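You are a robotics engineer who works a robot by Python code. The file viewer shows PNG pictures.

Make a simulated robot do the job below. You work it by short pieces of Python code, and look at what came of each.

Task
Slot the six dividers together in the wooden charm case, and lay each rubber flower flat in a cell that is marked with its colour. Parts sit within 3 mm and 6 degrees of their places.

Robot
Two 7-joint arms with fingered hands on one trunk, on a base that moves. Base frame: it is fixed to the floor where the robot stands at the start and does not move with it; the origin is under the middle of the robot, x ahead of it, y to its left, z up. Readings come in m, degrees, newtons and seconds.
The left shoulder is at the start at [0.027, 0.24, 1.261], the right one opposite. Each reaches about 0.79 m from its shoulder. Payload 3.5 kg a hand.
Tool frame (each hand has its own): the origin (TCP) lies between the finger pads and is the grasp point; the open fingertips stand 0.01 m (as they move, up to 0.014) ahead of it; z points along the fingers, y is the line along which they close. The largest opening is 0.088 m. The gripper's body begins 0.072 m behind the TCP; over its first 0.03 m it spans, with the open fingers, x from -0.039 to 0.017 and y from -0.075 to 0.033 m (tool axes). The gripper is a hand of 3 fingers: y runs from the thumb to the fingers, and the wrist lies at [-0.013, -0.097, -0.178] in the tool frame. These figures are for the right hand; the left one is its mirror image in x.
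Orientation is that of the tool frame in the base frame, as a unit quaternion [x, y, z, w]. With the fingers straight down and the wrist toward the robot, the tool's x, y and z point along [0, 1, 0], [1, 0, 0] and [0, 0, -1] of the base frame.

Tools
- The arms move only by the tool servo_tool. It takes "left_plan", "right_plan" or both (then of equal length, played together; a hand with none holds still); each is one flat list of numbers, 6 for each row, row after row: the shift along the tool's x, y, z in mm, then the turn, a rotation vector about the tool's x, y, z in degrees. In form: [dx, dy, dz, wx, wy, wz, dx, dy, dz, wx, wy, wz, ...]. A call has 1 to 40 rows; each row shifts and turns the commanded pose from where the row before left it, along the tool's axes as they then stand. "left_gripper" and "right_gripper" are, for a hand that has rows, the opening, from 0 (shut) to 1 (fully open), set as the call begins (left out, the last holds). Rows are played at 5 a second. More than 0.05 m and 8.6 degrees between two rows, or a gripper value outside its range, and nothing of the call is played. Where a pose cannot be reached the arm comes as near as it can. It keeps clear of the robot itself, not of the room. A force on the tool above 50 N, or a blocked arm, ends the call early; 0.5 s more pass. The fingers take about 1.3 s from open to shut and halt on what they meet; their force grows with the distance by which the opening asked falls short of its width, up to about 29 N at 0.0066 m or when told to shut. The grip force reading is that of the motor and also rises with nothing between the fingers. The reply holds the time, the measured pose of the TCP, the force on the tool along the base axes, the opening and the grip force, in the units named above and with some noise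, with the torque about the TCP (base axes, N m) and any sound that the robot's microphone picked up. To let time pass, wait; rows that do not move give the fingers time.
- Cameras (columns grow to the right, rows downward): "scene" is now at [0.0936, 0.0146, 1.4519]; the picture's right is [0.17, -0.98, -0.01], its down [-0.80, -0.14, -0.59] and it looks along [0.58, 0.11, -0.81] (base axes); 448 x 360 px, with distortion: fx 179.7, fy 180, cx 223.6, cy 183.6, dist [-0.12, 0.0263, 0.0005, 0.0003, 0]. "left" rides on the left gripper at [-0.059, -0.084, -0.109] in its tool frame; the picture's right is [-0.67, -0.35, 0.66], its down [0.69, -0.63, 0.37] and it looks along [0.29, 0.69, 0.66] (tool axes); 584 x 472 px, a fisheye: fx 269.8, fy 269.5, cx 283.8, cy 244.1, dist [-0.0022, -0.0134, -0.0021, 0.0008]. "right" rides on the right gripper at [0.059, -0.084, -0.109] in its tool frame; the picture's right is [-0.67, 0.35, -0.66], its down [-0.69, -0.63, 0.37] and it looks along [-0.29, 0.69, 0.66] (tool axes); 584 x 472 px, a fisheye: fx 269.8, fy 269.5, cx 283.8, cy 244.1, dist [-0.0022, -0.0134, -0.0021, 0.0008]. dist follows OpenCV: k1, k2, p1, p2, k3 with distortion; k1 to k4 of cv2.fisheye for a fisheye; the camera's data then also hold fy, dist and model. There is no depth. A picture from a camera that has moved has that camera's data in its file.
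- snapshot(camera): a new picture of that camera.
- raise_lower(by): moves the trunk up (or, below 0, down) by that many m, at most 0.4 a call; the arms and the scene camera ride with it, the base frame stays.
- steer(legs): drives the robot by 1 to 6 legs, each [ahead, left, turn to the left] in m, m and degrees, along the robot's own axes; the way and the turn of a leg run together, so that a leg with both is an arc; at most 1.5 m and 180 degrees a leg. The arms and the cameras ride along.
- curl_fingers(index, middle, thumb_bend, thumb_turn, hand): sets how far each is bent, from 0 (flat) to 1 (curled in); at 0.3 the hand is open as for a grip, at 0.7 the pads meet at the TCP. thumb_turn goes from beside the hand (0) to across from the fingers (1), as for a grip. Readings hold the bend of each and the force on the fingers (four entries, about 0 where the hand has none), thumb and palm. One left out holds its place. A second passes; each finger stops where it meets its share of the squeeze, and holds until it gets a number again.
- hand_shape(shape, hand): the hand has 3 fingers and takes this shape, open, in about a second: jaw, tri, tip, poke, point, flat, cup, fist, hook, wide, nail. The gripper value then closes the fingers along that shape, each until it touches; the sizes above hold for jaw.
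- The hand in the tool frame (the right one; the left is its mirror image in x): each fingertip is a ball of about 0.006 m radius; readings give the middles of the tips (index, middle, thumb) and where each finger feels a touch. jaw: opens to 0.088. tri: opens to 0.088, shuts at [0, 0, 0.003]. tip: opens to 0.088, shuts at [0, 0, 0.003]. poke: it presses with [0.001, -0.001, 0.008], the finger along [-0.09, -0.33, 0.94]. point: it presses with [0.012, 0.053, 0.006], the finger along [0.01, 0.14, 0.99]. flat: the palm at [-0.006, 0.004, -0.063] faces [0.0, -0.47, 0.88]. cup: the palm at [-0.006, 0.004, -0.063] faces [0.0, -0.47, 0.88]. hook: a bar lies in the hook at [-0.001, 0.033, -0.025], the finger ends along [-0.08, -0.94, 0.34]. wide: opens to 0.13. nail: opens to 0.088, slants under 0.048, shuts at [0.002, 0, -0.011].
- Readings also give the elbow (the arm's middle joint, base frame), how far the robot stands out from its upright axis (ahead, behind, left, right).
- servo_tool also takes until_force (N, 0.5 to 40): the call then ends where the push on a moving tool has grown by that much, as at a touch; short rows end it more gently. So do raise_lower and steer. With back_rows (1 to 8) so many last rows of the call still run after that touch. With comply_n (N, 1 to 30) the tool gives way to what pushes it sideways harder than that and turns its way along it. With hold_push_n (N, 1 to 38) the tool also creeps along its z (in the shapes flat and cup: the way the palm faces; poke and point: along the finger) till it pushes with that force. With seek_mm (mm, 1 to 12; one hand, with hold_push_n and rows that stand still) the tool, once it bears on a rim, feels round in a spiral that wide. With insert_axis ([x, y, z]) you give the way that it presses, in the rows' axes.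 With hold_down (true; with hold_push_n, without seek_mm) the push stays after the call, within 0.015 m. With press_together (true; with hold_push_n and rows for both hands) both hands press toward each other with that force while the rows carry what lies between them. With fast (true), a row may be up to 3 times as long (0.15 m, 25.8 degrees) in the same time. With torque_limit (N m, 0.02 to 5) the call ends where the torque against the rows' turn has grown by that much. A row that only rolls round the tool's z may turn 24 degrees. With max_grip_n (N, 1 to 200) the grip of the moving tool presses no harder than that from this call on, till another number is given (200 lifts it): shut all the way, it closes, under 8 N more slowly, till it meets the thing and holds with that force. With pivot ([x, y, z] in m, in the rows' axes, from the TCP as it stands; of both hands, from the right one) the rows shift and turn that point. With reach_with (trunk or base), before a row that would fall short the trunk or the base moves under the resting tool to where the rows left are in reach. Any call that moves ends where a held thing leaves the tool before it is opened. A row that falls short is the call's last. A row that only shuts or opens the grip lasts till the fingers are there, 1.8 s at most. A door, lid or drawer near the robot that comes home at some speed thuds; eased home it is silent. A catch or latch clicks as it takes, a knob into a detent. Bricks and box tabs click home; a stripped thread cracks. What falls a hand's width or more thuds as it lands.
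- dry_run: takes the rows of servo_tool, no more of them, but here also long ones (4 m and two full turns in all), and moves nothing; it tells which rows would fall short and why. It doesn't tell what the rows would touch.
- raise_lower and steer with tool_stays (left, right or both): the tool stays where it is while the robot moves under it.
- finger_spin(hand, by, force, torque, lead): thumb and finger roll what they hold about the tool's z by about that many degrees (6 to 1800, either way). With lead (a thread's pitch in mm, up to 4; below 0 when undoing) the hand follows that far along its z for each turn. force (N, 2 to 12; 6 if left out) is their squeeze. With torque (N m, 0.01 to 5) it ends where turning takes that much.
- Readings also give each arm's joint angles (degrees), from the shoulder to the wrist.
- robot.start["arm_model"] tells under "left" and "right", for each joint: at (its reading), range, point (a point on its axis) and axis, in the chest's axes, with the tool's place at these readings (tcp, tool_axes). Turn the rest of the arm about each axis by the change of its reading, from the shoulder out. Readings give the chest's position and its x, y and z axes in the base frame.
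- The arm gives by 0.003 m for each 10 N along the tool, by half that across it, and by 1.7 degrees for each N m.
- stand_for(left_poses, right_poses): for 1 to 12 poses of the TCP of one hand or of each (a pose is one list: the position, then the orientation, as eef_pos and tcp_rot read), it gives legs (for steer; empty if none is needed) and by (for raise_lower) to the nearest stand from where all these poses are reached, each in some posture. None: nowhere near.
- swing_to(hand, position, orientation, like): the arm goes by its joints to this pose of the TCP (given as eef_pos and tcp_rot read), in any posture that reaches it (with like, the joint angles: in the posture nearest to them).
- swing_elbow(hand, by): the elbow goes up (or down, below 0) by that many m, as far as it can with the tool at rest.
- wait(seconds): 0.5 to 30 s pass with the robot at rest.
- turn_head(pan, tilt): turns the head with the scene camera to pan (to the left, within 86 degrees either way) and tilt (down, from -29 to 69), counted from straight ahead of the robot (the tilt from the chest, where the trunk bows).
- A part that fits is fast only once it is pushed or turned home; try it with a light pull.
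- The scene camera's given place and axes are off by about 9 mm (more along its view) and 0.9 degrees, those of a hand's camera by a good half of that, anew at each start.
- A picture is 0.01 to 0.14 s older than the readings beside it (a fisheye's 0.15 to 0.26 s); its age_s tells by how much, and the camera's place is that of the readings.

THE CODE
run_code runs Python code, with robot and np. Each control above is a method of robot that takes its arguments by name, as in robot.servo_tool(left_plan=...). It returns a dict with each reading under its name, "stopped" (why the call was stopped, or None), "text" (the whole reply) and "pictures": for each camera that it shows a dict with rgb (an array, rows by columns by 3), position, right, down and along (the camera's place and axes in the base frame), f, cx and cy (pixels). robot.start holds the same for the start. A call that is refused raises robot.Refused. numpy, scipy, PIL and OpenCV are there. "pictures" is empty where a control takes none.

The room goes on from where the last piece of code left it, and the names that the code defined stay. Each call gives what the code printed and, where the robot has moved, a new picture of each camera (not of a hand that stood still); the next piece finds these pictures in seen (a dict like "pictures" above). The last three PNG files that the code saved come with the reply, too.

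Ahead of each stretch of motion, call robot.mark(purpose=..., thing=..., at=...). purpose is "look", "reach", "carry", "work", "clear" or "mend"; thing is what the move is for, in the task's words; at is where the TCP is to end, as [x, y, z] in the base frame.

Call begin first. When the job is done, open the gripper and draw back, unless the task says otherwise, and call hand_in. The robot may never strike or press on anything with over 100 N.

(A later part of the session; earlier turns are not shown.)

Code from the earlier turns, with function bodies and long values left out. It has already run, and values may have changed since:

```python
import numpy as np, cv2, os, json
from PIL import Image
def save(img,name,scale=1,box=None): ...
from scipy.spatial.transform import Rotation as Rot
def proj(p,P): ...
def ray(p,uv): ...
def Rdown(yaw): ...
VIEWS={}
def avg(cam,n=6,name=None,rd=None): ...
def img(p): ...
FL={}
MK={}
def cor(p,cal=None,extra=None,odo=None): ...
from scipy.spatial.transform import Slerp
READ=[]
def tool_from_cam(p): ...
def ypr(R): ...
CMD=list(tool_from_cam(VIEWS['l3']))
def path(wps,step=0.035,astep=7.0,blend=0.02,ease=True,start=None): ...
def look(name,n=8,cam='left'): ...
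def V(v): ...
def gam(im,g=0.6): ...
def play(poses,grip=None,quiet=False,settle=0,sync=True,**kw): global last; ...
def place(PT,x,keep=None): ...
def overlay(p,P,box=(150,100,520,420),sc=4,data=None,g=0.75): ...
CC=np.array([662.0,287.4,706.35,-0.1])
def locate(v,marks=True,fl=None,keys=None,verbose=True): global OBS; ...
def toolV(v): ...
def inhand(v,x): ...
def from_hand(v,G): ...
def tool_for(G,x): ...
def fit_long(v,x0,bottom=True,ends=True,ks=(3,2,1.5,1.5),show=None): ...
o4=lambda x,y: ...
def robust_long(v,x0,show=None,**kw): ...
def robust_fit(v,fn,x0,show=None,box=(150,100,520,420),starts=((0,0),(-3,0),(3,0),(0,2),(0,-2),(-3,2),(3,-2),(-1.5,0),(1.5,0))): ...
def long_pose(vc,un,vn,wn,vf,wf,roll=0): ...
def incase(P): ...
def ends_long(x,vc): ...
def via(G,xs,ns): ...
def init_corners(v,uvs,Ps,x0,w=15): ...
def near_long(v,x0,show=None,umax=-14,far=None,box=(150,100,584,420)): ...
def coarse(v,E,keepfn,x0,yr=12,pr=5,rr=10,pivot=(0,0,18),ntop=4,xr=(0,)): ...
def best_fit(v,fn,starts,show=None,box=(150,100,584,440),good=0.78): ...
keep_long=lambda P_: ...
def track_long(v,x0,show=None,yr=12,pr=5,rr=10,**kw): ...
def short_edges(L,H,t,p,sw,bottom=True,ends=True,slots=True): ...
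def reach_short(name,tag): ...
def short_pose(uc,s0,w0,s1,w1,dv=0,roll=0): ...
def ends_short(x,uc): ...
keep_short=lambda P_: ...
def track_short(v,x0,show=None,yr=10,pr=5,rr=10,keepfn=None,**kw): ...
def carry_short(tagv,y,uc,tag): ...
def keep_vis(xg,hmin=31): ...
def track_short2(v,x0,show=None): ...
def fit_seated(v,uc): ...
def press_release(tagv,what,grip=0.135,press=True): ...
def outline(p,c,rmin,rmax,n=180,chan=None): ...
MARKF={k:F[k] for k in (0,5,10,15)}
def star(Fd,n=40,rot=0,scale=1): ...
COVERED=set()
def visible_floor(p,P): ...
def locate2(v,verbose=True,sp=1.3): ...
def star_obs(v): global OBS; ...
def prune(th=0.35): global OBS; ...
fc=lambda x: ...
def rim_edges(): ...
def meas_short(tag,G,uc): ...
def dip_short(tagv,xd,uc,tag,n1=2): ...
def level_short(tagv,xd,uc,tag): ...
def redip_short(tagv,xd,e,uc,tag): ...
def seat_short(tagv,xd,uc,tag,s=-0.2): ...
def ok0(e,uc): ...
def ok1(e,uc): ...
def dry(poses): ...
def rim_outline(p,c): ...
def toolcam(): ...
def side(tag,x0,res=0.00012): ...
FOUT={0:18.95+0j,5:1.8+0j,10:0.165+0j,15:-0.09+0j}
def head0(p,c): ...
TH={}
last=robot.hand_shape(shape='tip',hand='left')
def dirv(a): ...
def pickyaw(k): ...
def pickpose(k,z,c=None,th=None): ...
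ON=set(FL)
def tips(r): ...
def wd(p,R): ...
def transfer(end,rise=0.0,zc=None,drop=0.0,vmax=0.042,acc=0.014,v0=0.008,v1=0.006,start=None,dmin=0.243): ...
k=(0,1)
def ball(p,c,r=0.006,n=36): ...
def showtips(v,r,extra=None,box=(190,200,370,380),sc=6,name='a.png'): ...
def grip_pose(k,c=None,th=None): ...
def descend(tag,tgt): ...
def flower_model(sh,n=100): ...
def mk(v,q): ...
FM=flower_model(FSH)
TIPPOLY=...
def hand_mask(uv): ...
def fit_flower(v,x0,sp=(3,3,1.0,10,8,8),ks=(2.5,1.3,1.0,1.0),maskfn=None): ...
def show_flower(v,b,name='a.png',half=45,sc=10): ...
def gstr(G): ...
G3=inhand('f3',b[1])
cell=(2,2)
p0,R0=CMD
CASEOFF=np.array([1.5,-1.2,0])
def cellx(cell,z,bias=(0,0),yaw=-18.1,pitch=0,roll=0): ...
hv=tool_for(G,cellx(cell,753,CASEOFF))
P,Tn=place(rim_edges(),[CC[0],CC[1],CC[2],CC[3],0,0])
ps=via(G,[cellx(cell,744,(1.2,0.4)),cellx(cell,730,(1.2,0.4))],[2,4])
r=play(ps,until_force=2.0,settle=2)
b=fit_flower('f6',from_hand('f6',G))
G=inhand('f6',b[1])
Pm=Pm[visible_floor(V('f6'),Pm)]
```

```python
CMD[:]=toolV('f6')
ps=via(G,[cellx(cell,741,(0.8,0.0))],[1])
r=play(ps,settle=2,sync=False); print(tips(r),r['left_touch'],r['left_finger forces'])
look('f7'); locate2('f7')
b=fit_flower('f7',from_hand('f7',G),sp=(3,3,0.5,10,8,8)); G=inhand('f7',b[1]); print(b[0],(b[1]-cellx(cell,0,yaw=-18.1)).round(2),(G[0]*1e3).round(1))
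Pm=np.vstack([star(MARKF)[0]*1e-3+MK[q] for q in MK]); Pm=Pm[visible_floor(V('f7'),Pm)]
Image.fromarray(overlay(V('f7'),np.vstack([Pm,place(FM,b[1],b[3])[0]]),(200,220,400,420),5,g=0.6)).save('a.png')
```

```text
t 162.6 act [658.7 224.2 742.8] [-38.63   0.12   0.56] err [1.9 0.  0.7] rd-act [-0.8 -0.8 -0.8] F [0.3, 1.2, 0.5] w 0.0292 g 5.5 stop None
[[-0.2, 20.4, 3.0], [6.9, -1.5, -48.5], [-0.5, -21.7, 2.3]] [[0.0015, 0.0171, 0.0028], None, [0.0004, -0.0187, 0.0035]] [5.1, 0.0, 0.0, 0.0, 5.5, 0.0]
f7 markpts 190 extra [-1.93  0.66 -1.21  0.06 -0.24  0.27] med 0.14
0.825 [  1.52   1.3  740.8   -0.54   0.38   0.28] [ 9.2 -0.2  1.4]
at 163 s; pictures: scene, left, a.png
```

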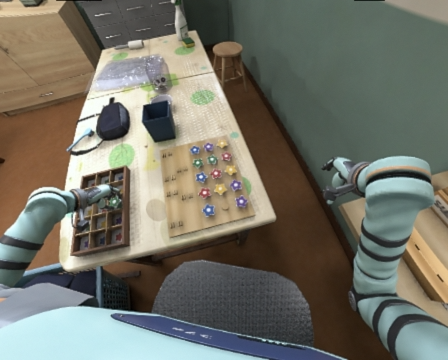

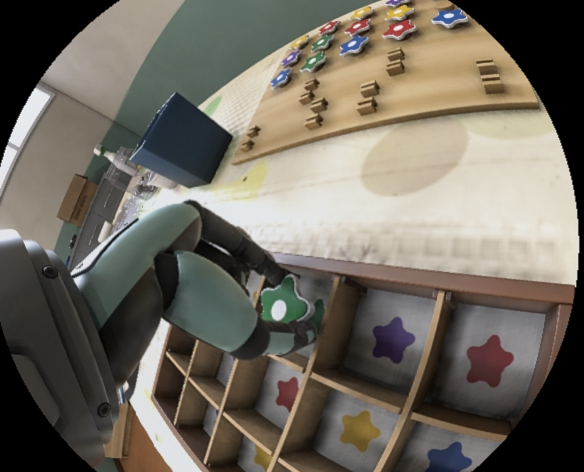

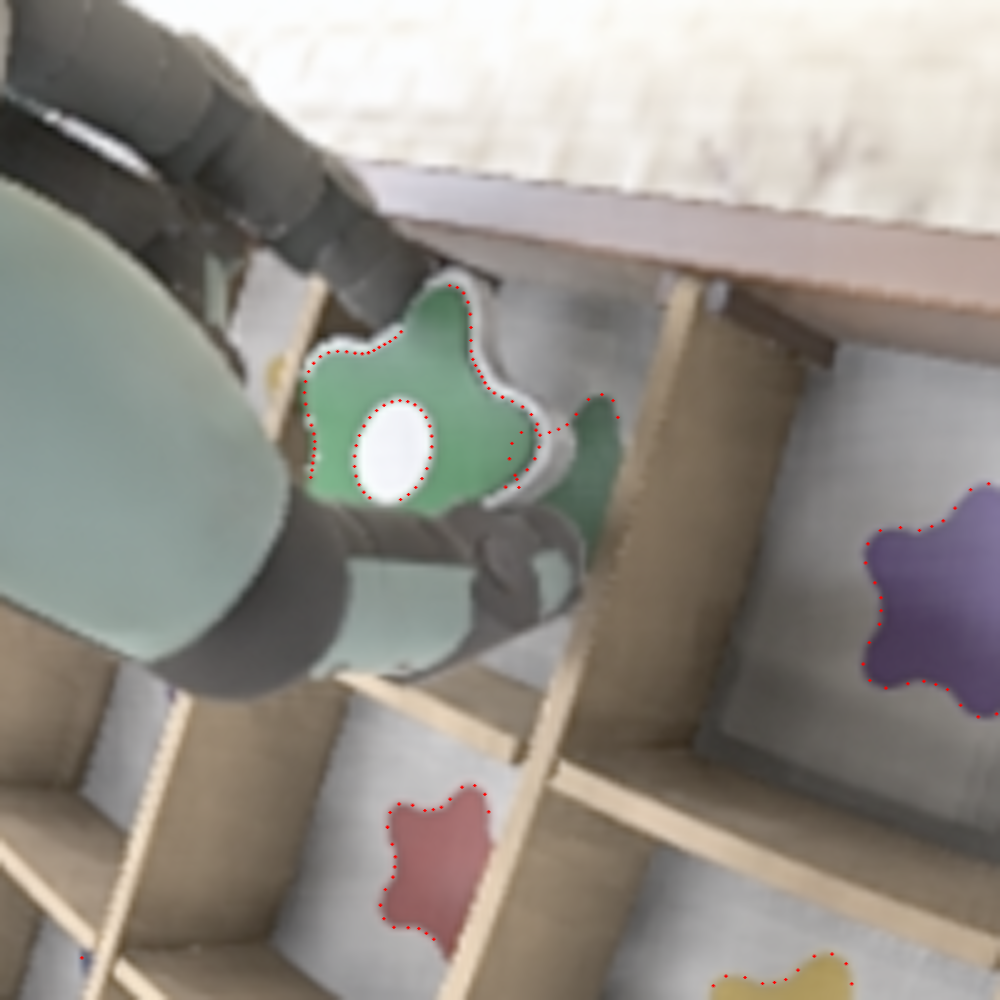

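```python
robot.mark(purpose="clear",thing="green rubber flower",at=[float(round(a,4)) for a in CMD[0]+[0,0,0.02]])
r=play([tuple(CMD)],grip=0.42,sync=False); print(tips(r))
COVERED.add(cell)
look('f8'); locate2('f8')
Image.fromarray(overlay(V('f8'),place(FM,cellx(cell,711.8))[0],(200,220,400,420),5,g=0.6)).save('a.png')
```

```text
t 163.8 act [659.  224.  743.1] [-38.63   0.11   0.56] err [ 2.2 -0.2  1. ] rd-act [-0.8 -0.9 -0.9] F [1.8, 0.0, 1.5] w 0.0362 g 0.0 stop None
[[0.4, 23.8, 3.1], [6.9, -1.5, -48.5], [0.5, -25.2, 2.1]]
f8 markpts 176 extra [-1.46  0.17 -0.84  0.01 -0.18  0.38] med 0.12
at 164 s; pictures: scene, left, a.png
```

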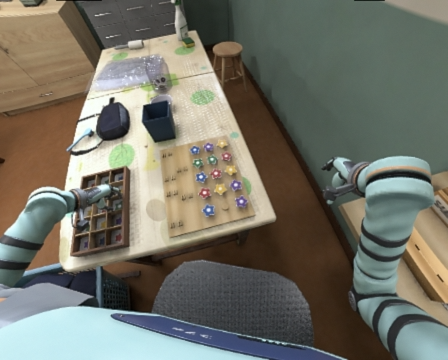

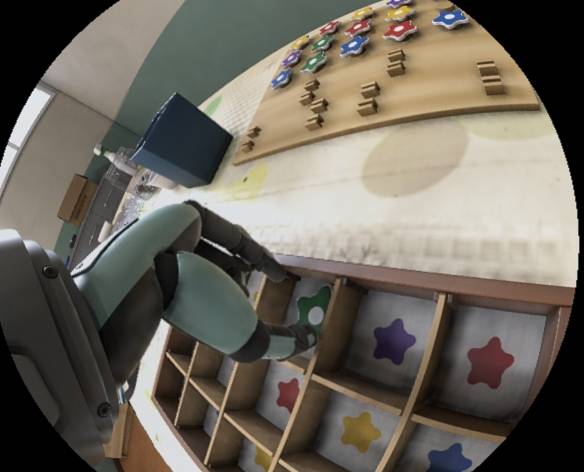

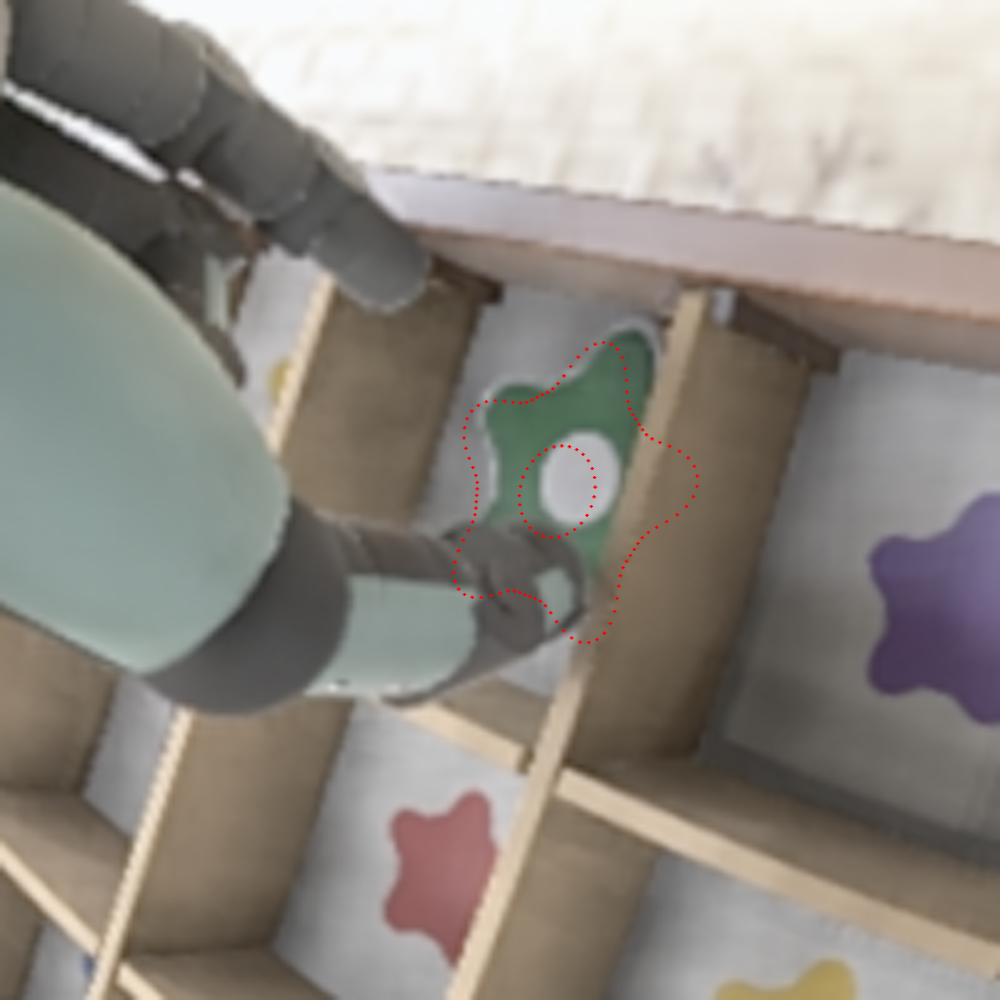

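```python
look('f8'); locate2('f8')
for z in (710.5,711.8,713):
    b=fit_flower('f8',cellx(cell,z,(-3,-2.5),yaw=-22),sp=(5,5,0.05,15,1,1),maskfn=visible_floor); print(z,b[0],(b[1]-cellx(cell,0)).round(2),b[2].round(2))
b=fit_flower('f8',cellx(cell,711.8,(-3,-2.5),yaw=-22),sp=(5,5,3,15,5,5),maskfn=visible_floor); print(b[0],(b[1]-cellx(cell,0)).round(2),b[2].round(2))
show_flower('f8',b)
# thickness from the side of a flower on its peg
p=V('f2'); P1=star(FOUT,120,TH[(0,2)])[0]*1e-3+FL[(0,2)]
c=proj(p,FL[(0,2)])[0].astype(int)
Image.fromarray(overlay(p,np.vstack([P1-[0,0,0.0015],P1-[0,0,0.006]]),(c[0]-36,c[1]-36,c[0]+36,c[1]+36),13,g=0.6)).save('b.png')
```

```text
f8 markpts 176 extra [-1.46  0.17 -0.84  0.01 -0.19  0.38] med 0.13
710.5 1.0 [ -1.96  -2.55 710.5   -2.28  -0.39   0.61] [0.1  0.06 0.05 0.34 0.44 0.5 ]
711.8 1.0 [ -2.95  -2.49 711.8   -2.31   0.14   0.55] [0.1  0.06 0.05 0.33 0.44 0.48]
713 1.0 [ -3.85  -2.43 713.    -2.36   0.64   0.43] [0.11 0.06 0.05 0.34 0.48 0.47]
1.0 [ -3.16  -2.49 712.11  -2.28   0.35   0.65] [0.69 0.08 0.91 0.35 0.65 0.53]
at 164 s; pictures: a.png, b.png
```

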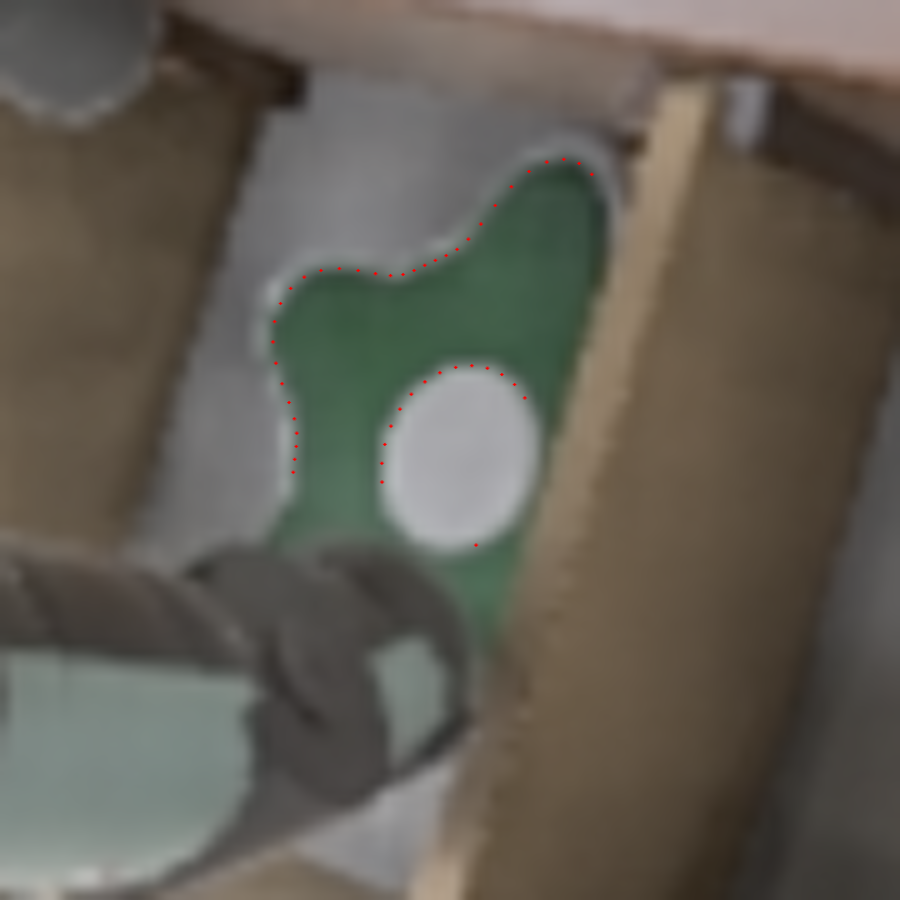

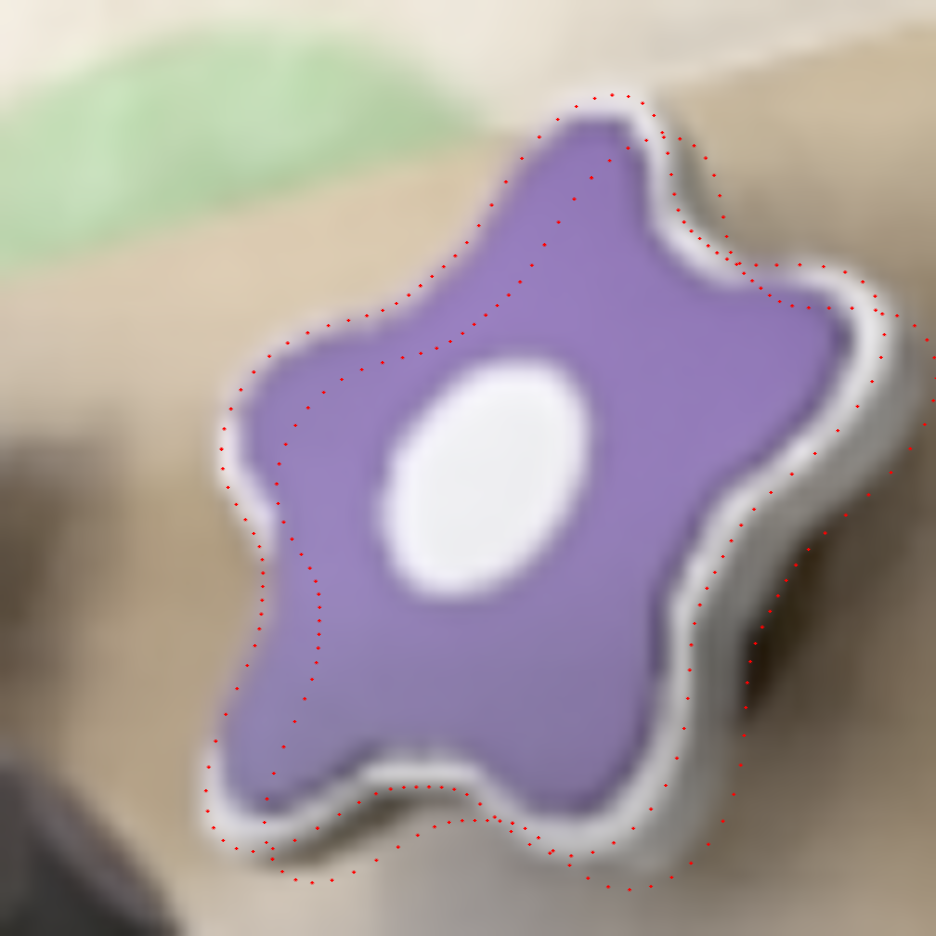

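```python
def backp(tag,uv,x0):
    p=cor(VIEWS[tag]); P,R=tool_from_cam(VIEWS[tag]); o=R.T@(p['position']-P); d=R.T@np.asarray(ray(p,np.array(uv,float))).reshape(3)
    return ((o+d*(x0*1e-3-o[0])/d[0])*1e3).round(1)
p=V('f8'); P,R=toolV('f8'); T=np.array(last['left_fingertips'])
box=(180,190,330,340); sc=7
im=overlay(p,np.vstack([ball(p,P+R@t) for t in T]),box,sc,g=0.5)
for y in range(-10,60,10):
    for z in range(-60,11,10):
        u=(proj(p,P+R@np.array([9,y,z])*1e-3)[0]-box[:2]+.5)*sc
        cv2.circle(im,tuple(u.astype(int)),3,(255,255,0),-1); cv2.putText(im,f'{y},{z}',tuple(u.astype(int)+[3,-3]),0,0.38,(255,255,0),1)
Image.fromarray(im).save('a.png')
p=avg('scene',12,'sf8',last); c=proj(cor(dict(p,stand=None)),P)[0].astype(int); save(gam(img(p),0.7),'b.png',scale=10,box=(c[0]-50,c[1]-35,c[0]+30,c[1]+35))
save(gam(img(V('l59')),0.5),'c.png',scale=7,box=box)
```

```text
at 164 s; pictures: a.png, b.png, c.png
```

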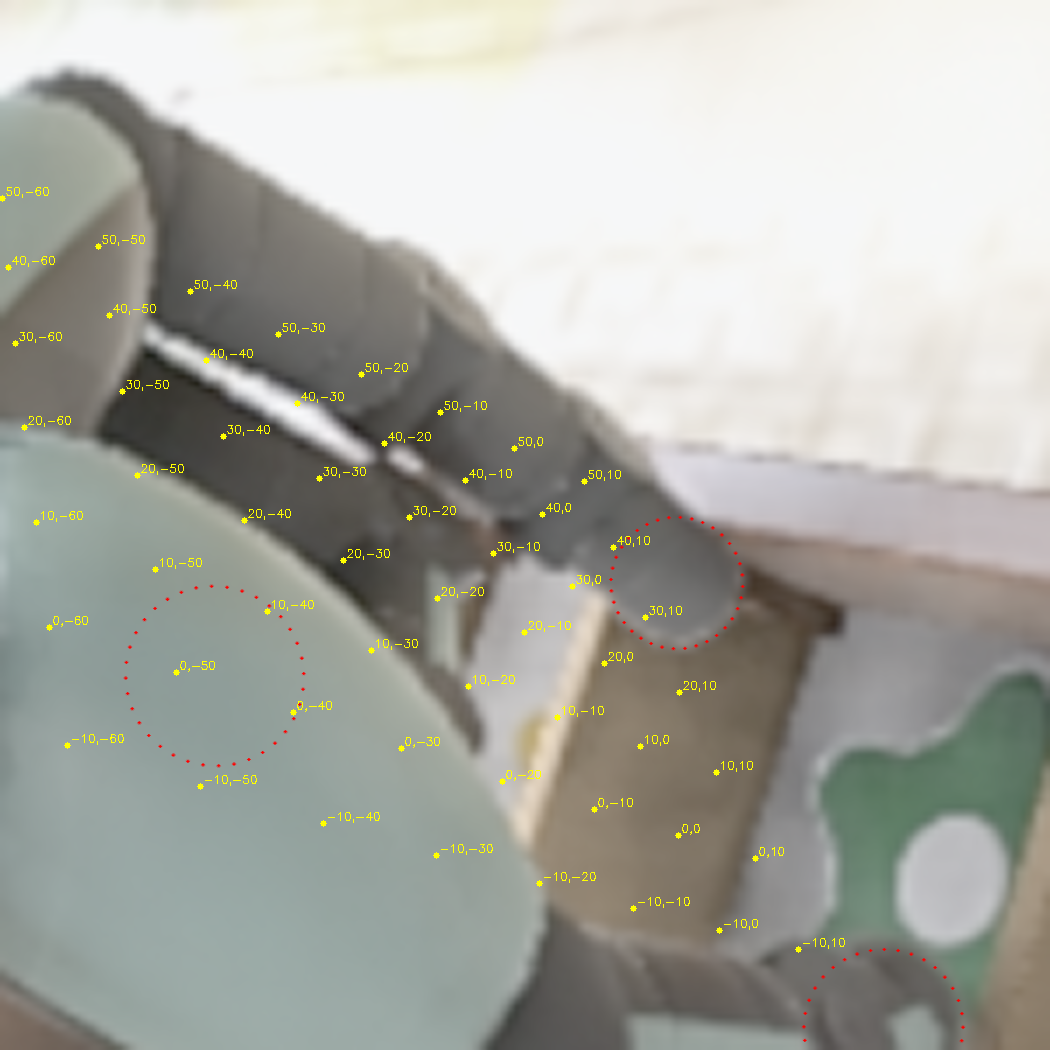

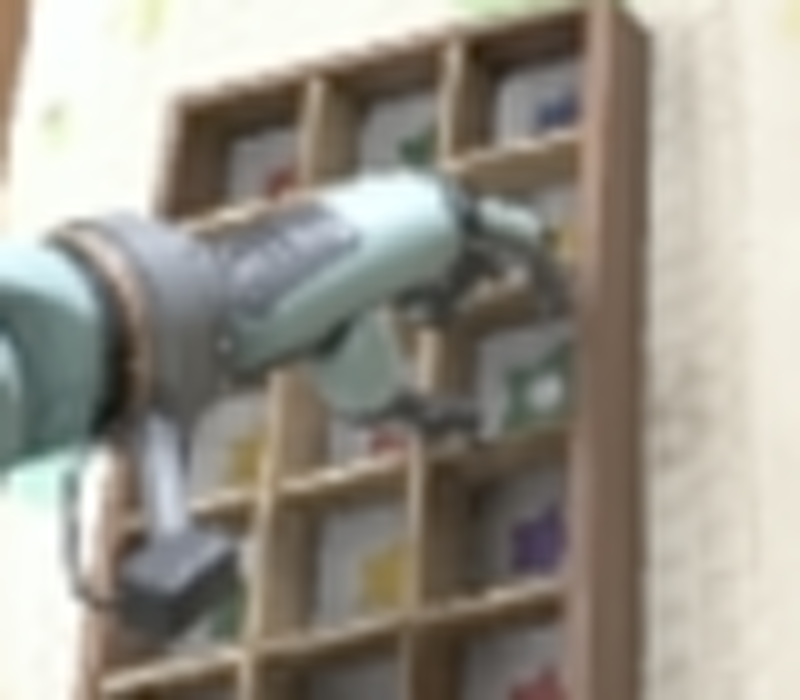

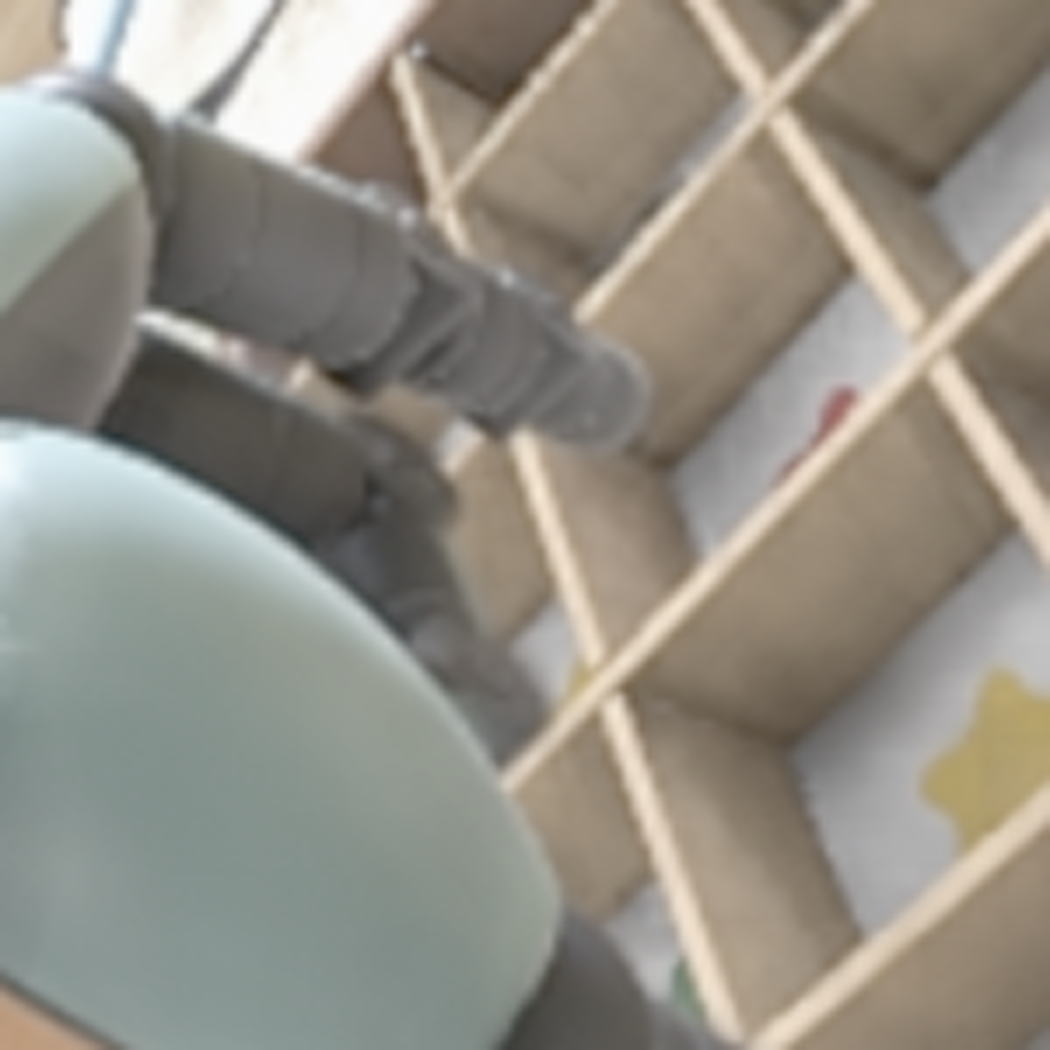

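```python
ZF=711.8
def lying(v,cell,guess=(0,0),yaw=-18.1):
    return fit_flower(v,cellx(cell,ZF,guess,yaw=yaw),sp=(6,6,0.05,15,1.5,1.5),maskfn=visible_floor)
b=lying('f8',cell,(-3,-2.5)); xf=b[1]
Rn=Rdown(-52); pt=np.array([xf[0],xf[1],0])*1e-3
robot.mark(purpose="mend",thing="green rubber flower",at=[round(float(MK[cell][0]),4),round(float(MK[cell][1]),4),0.720])
CMD[:]=toolV('f8'); p0,R0=CMD; sl=Slerp([0,1],Rot.from_matrix([R0,Rn]))
ps=[((p0+pt+[0,0,p0[2]])/2+[0.001,0,0.001],sl(0.5).as_matrix()),(pt+[0,0,0.740],Rn),(pt+[0,0,0.734],Rn),(pt+[0,0,0.727],Rn),(pt+[0,0,0.722],Rn),(pt+[0,0,0.718],Rn),(pt+[0,0,0.716],Rn)]
r=play(ps,grip=0.04,until_force=1.5); print(tips(r),r['left_touch'],r['left_finger forces'])
look('f9'); locate2('f9'); print(toolV('f9')[0]*1e3-[*cellx(cell,0)[:3]])
Image.fromarray(overlay(V('f9'),place(FM,xf)[0],(200,220,400,420),5,g=0.6)).save('a.png')
```

```text
t 166.0 act [659.5 227.9 722.2] [-52.35  -0.02  -0.21] err [ 1.2 -1.2  6.2] rd-act [-1.6  0.3 -0.3] F [-0.5, -0.7, 1.2] w 0.0031 g 0.1 stop stopped in row 7 (left hand): the force on the tool changed by as much as was asked; the commanded pose now lies on the row's line, as far along as the tool got
    ["stopped in row 7 (left hand): the force on the tool changed by as much as was asked; the commanded pose now lies on the row's line, as far along as the tool got"]
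[[-0.5, 6.8, 3.1], [8.2, -3.4, -39.5], [0.2, -8.0, 2.9]] [[-0.0034, 0.0093, 0.0107], None, [-0.0026, -0.0106, 0.01]] [0.8, 0.0, 0.0, 0.0, 0.7, 0.1]
f9 markpts 166 extra [-0.5   0.21 -0.68  0.04 -0.05  0.43] med 0.11
[ -1.8783593   -2.64386225 721.62577518]
at 166 s; pictures: scene, left, a.png
```

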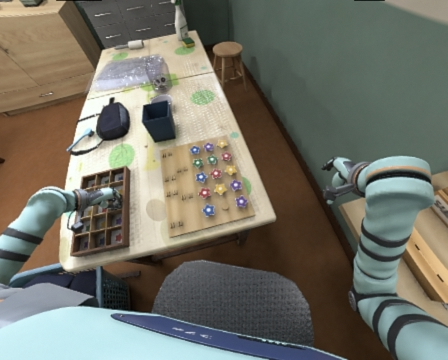

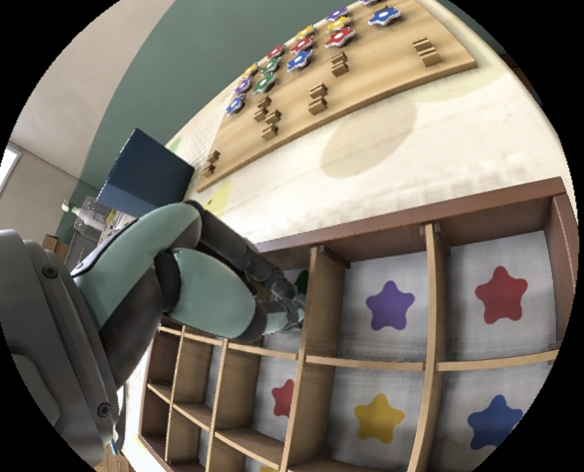

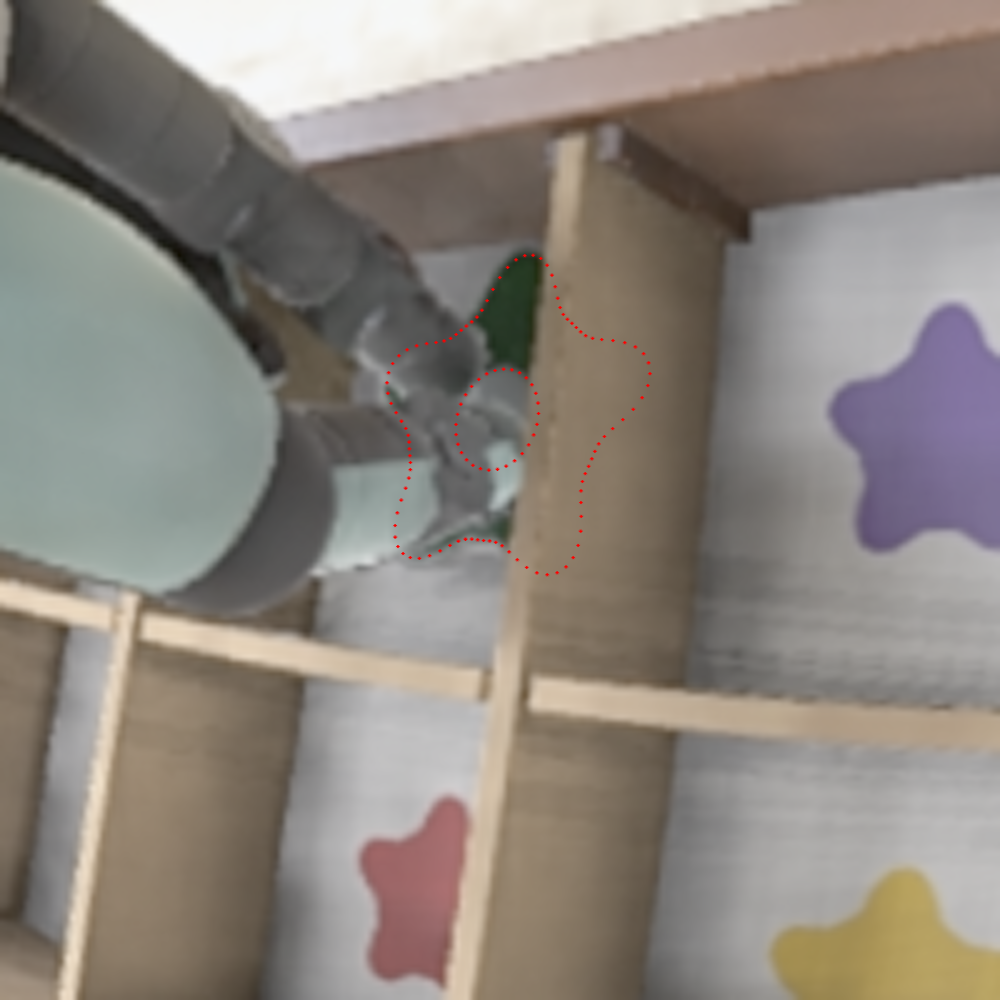

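```python
CMD[:]=toolV('f9'); p0,R0=CMD; d=np.array([3.1,2.7,0])*1e-3
r=play([(p0+d*a,R0) for a in (0.33,0.67,1)],hold_push_n=1.5,settle=2); print(tips(r),r['left_touch'],r['left_finger forces'])
look('f10'); locate2('f10'); print(toolV('f10')[0]*1e3-[*cellx(cell,0)[:3]])
a=overlay(V('f10'),place(FM,xf)[0],(260,250,340,350),9,g=0.5); b_=overlay(V('f10'),place(FM,cellx(cell,ZF,yaw=xf[3]))[0],(260,250,340,350),9,g=0.5)
Image.fromarray(np.hstack([a,b_])).save('a.png')
```

```text
t 167.5 act [660.4 230.1 721.7] [-52.29  -0.06  -0.27] err [-2.  -1.5  0.1] rd-act [0.4 1.5 1.3] F [-0.1, 0.3, 0.2] w 0.0048 g 0.0 stop None
[[-0.5, 6.7, 3.9], [7.2, -3.0, -40.8], [-0.6, -6.2, 1.1]] [[-0.0034, 0.0053, 0.008], None, [-0.0032, -0.0082, 0.0089]] [0.5, 0.0, 0.0, 0.0, 0.7, 0.0]
f10 markpts 170 extra [ 1.57  1.62 -0.72  0.18 -0.05  0.36] med 0.13
[  1.04454329   1.11075677 721.01141454]
at 167 s; pictures: scene, left, a.png
```

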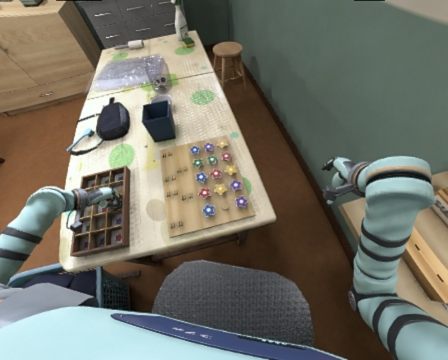

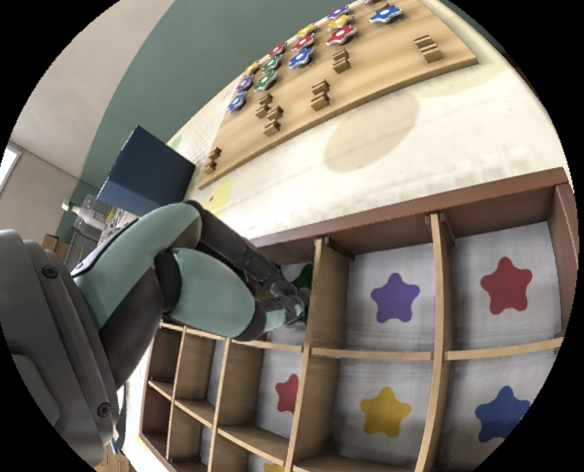

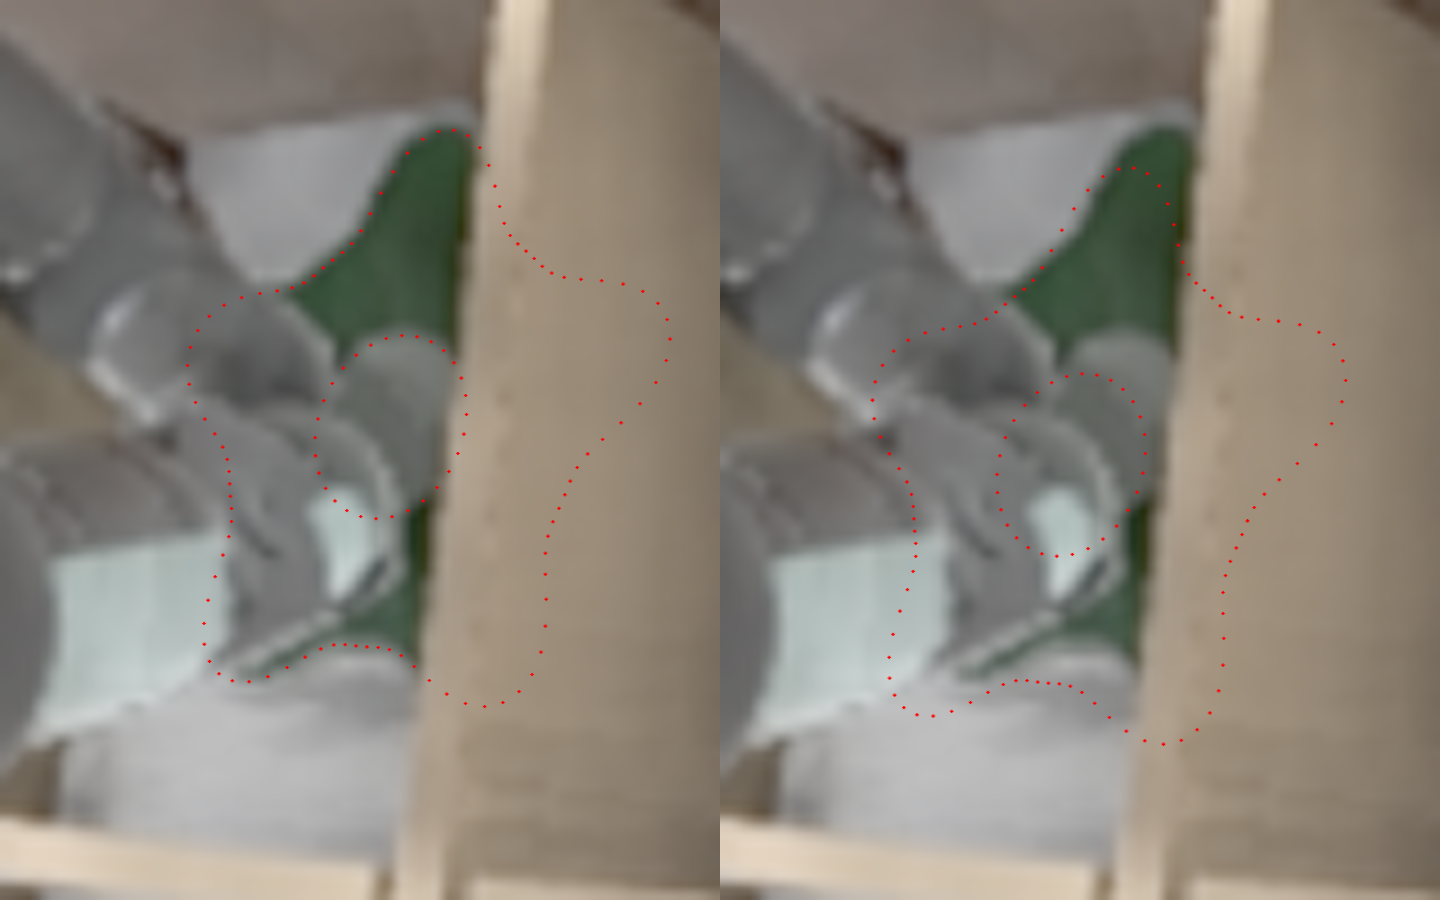

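```python
print(last['text'][:700]); print(last['text'][-400:])
print([ (r['time'],r.get('left_mean force')) for r in READ[-12:]])
print([k for k in robot.start.keys()])
```

```text
time: 167.5
left_eef_pos: [0.6608, 0.2316, 0.723]
left_tcp_rot: [0.947, 0.323, -0.002, 0.0]
left_ft_force: [-0.1, 0.3, 0.2]
left_mean force: [0.12, -0.47, 0.67]
left_torque: [0.01, -0.01, -0.01]
left_width: 0.0048
left_grip_force: 0.0
left_shape: tip
left_bend: [0.7, 0.94, 0.68, 1.0]
left_finger forces: [0.5, 0.0, 0.0, 0.0, 0.7, 0.0]
left_fingertips: [[-0.0005, 0.0067, 0.0039], [0.0072, -0.003, -0.0408], [-0.0006, -0.0062, 0.0011]]
left_touch: [[-0.0034, 0.0053, 0.008], -, [-0.0032, -0.0082, 0.0089]]
left_joint angles: [-23.4, 51.1, 16.7, 112.2, 92.1, -60.7, -20.3]
left_elbow: [0.3414, 0.4071, 0.9501]
right_eef_pos: [0.5007, -0.3931, 0.869]
right_tcp_rot: [0.837, 0.547, -0.002, 0.0]
right_ft
 [0.2275, -0.3901, 0.8234]
left joints allow a turn about the tool's z of: [220.0, -140.0]
trunk travel left (down, up): [-0.19, 0.264]
robot x, y, heading: [0.1929, -0.0486, -23.5]
stands out: [0.483, 0.26, 0.561, 0.366]
chest position: [0.219, -0.056, 1.1099]
chest axes: [[0.9008, -0.3925, -0.1855], [0.3993, 0.9168, -0.001], [0.1704, -0.0732, 0.9826]]
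head pan, tilt: [10.0, 51.7]
stops so far: 1
[(142.6, None), (144.8, None), (152.5, [0.12, -0.16, 0.01]), (153.8, [-0.23, -0.01, -0.13]), (154.9, [-0.04, -0.13, 0.11]), (156.5, [0.19, 0.32, -0.25]), (160.1, [0.16, -0.04, -0.23]), (161.9, None), (162.6, [0.34, -0.28, 0.01]), (163.8, [1.1, 0.1, 0.52]), (166.0, None), (167.5, [0.12, -0.47, 0.67])]
['stopped', 'text', 'time', 'left_eef_pos', 'left_tcp_rot', 'left_ft_force', 'left_torque', 'left_width', 'left_grip_force', 'left_shape', 'left_bend', 'left_finger forces', 'left_fingertips', 'left_joint angles', 'left_elbow', 'right_eef_pos', 'right_tcp_rot', 'right_ft_force', 'right_torque', 'right_width', 'right_grip_force', 'right_shape', 'right_bend', 'right_finger forces', 'right_fingertips', 'right_joint angles', 'right_elbow', 'trunk travel left (down, up)', 'robot x, y, heading', 'stands out', 'chest position', 'chest axes', 'head pan, tilt', 'pictures', 'arm_model']
at 167 s; pictures: none, as the robot has not moved
```

```python
def Rtl(yaw,fwd=0,lean=0):
    """fingers point forward (tool +y side) by fwd; the hand's top leans toward tool +x by lean"""
    return Rdown(yaw)@Rot.from_euler('x',-fwd,degrees=True).as_matrix()@Rot.from_euler('y',-lean,degrees=True).as_matrix()
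Rn=Rtl(-52,14,9.5); print('thumb up dir',Rn@np.array([0,np.sin(np.radians(8)),-np.cos(np.radians(8))]),'z',Rn[:,2])
TT=np.array([0,-0.0415,0.0013])
tipw=cellx(cell,748,(-17.2,-19.0))[:3]*1e-3
CMD[:]=toolV('f10'); p0,R0=CMD
up=[(p0+[0,0,z],R0) for z in (0.006,0.018,0.029)]
hv=(tipw-Rn@TT,Rn); low=(hv[0]-[0,0,0.035],Rn); ps=path([hv],start=up[-1],step=0.012,astep=5); dry(up+ps+[low])
robot.mark(purpose="mend",thing="green rubber flower",at=[float(round(a,4)) for a in low[0]])
r=play(up,sync=False)
r=play(ps,grip=0.8,settle=2); print(tips(r))
TIPPOLY0=TIPPOLY.copy()
TIPPOLY=np.array([(0,225),(75,262),(130,215),(190,195),(215,208),(237,220),(270,232),(286,250),(280,268),(267,275),(262,284),(262,310),(275,325),(310,335),(335,355),(338,380),(320,385),(280,372),(245,366),(165,327),(120,400),(100,472),(0,472)],np.float32)
look('f11'); locate2('f11'); P,R=toolV('f11'); print('thumb',((P+R@np.array(r['left_fingertips'][2]))*1e3-cellx(cell,0)[:3]).round(1))
showtips('f11',r,np.vstack([place(FM,xf)[0],ball(V('f11'),tipw-[0,0,0.034])]),box=(220,270,420,460),sc=5)
```

```text
thumb up dir [0.06646218 0.18040508 0.98134438] z [ 0.01684005 -0.28963604 -0.9569887 ]
t 168.5 act [662.1 231.  749.6] [-52.25   0.03  -0.18] err [-0.2 -1.7 -0.4] rd-act [-1.6 -0.9  0.4] F [-0.8, 0.1, 0.1] w 0.005 g 0.0 stop None
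t 170.1 act [667.6 180.9 760.3] [-52.47 -14.07  -9.7 ] err [-1.2 -0.3  1. ] rd-act [ 0.9 -0.7 -1.2] F [-0.1, 0.4, 0.0] w 0.0708 g 0.0 stop None
[[-0.3, 40.7, 3.6], [7.4, -2.7, -40.9], [0.2, -42.6, 2.7]]
f11 markpts 84 extra [ 0.34 -0.25 -1.34 -0.01 -0.05  0.4 ] med 0.12
thumb [-18.  -18.4 746. ]
at 170 s; pictures: scene, left, a.png
```

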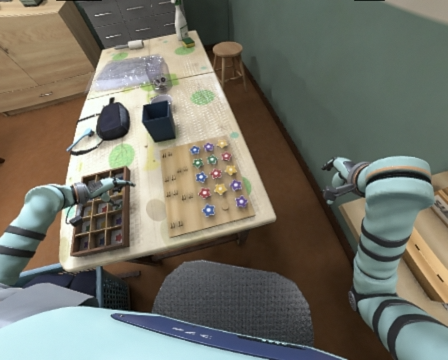

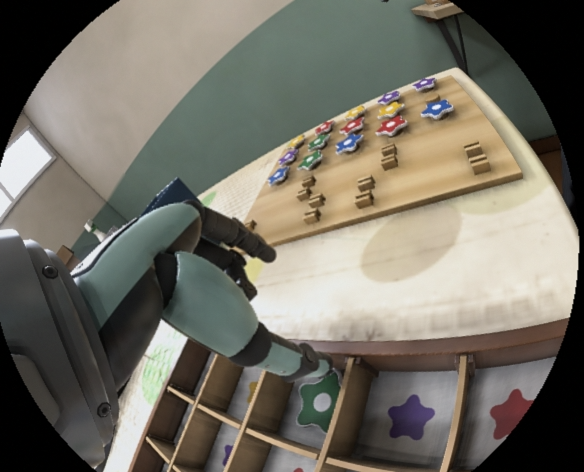

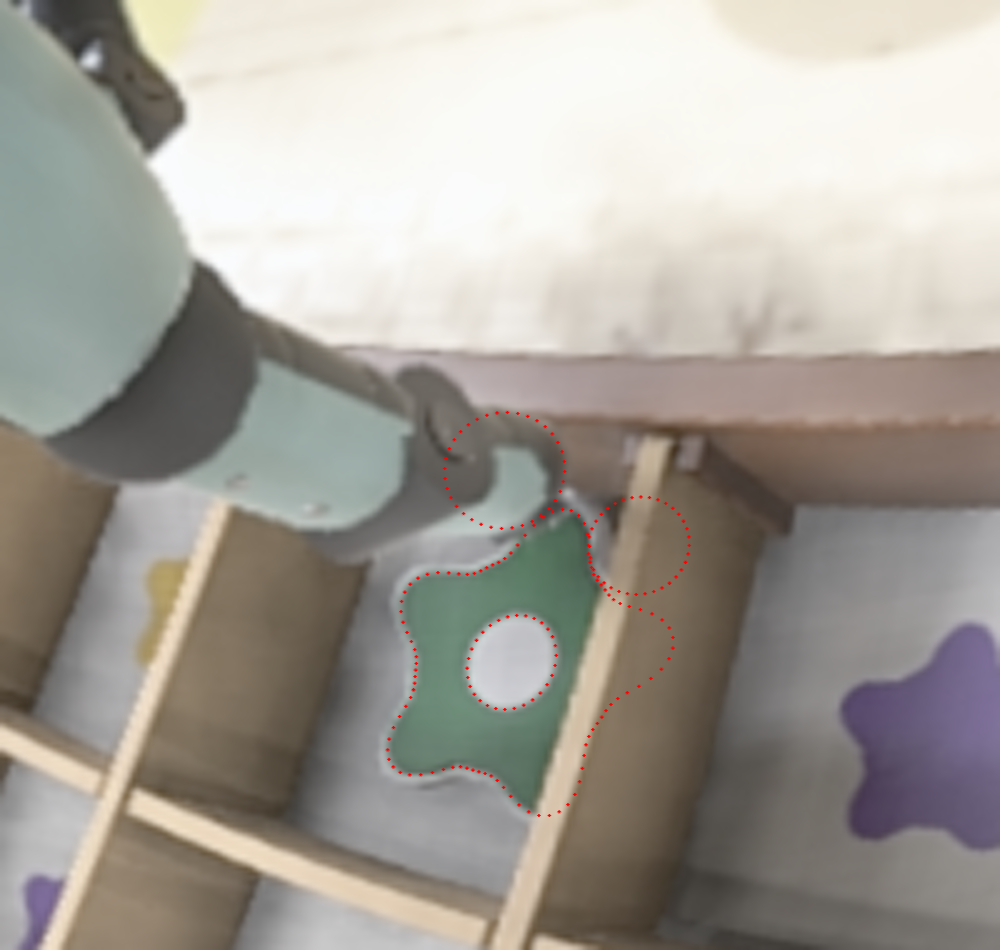

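```python
CMD[:]=toolV('f11'); p0,R0=CMD
ps=[(p0+np.array([0.3,0,-z])*1e-3,R0) for z in (6,12,18,24,29,32,34)]
r=play(ps,until_force=1.5); print(tips(r),r['left_touch'],r['left_finger forces'])
look('f12'); locate2('f12'); P,R=toolV('f12'); print('thumb',((P+R@np.array(r['left_fingertips'][2]))*1e3-cellx(cell,0)[:3]).round(1))
if r['left_touch'][2] is not None: print('touch',((P+R@np.array(r['left_touch'][2]))*1e3-cellx(cell,0)[:3]).round(1))
showtips('f12',r,place(FM,xf)[0],box=(220,270,420,460),sc=5)
```

```text
t 172.1 act [668.4 179.6 733. ] [-52.54 -13.96  -9.61] err [-0.3 -1.7  8. ] rd-act [-1.5  0.9 -0.3] F [-0.2, -0.4, -1.4] w 0.0708 g 0.1 stop stopped in row 7 (left hand): the force on the tool changed by as much as was asked; the commanded pose now lies on the row's line, as far along as the tool got
    ["stopped in row 7 (left hand): the force on the tool changed by as much as was asked; the commanded pose now lies on the row's line, as far along as the tool got"]
Traceback (most recent call last):
  File "code108", line 4, in <module>
    r=play(ps,until_force=1.5); print(tips(r),r['left_touch'],r['left_finger forces'])
                                              ~^^^^^^^^^^^^^^
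KeyError: 'left_touch'
at 172 s; pictures: scene, left
```

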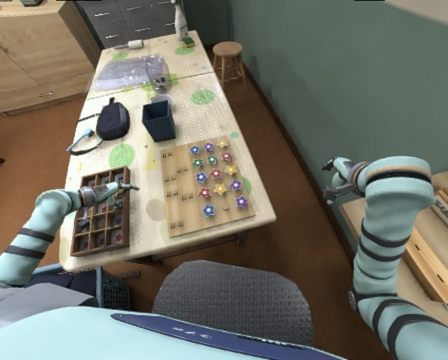

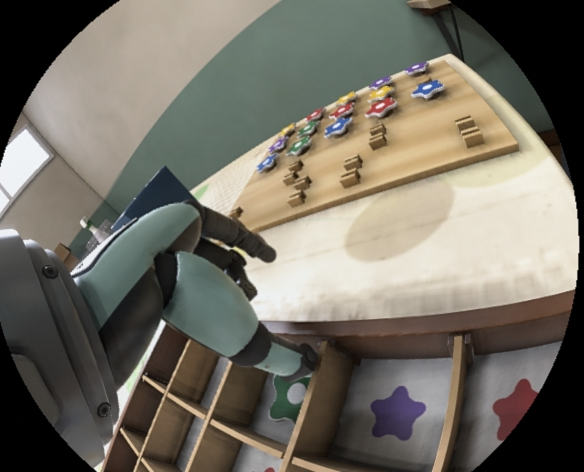

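```python
print(tips(r),r['left_finger forces'])
look('f12'); locate2('f12'); P,R=toolV('f12'); print('thumb',((P+R@np.array(r['left_fingertips'][2]))*1e3-cellx(cell,0)[:3]).round(1))
showtips('f12',r,place(FM,xf)[0],box=(240,310,380,450),sc=7)
```

```text
[[-0.3, 40.7, 3.6], [7.4, -2.7, -40.9], [0.2, -42.6, 2.7]] [0.0, 0.0, 0.1, 0.1, 0.0, 0.1]
f12 markpts 57 extra [-0.21  0.17 -0.92 -0.01  0.03  0.38] med 0.16
thumb [-17.9 -19.1 719.2]
at 172 s; pictures: a.png
```

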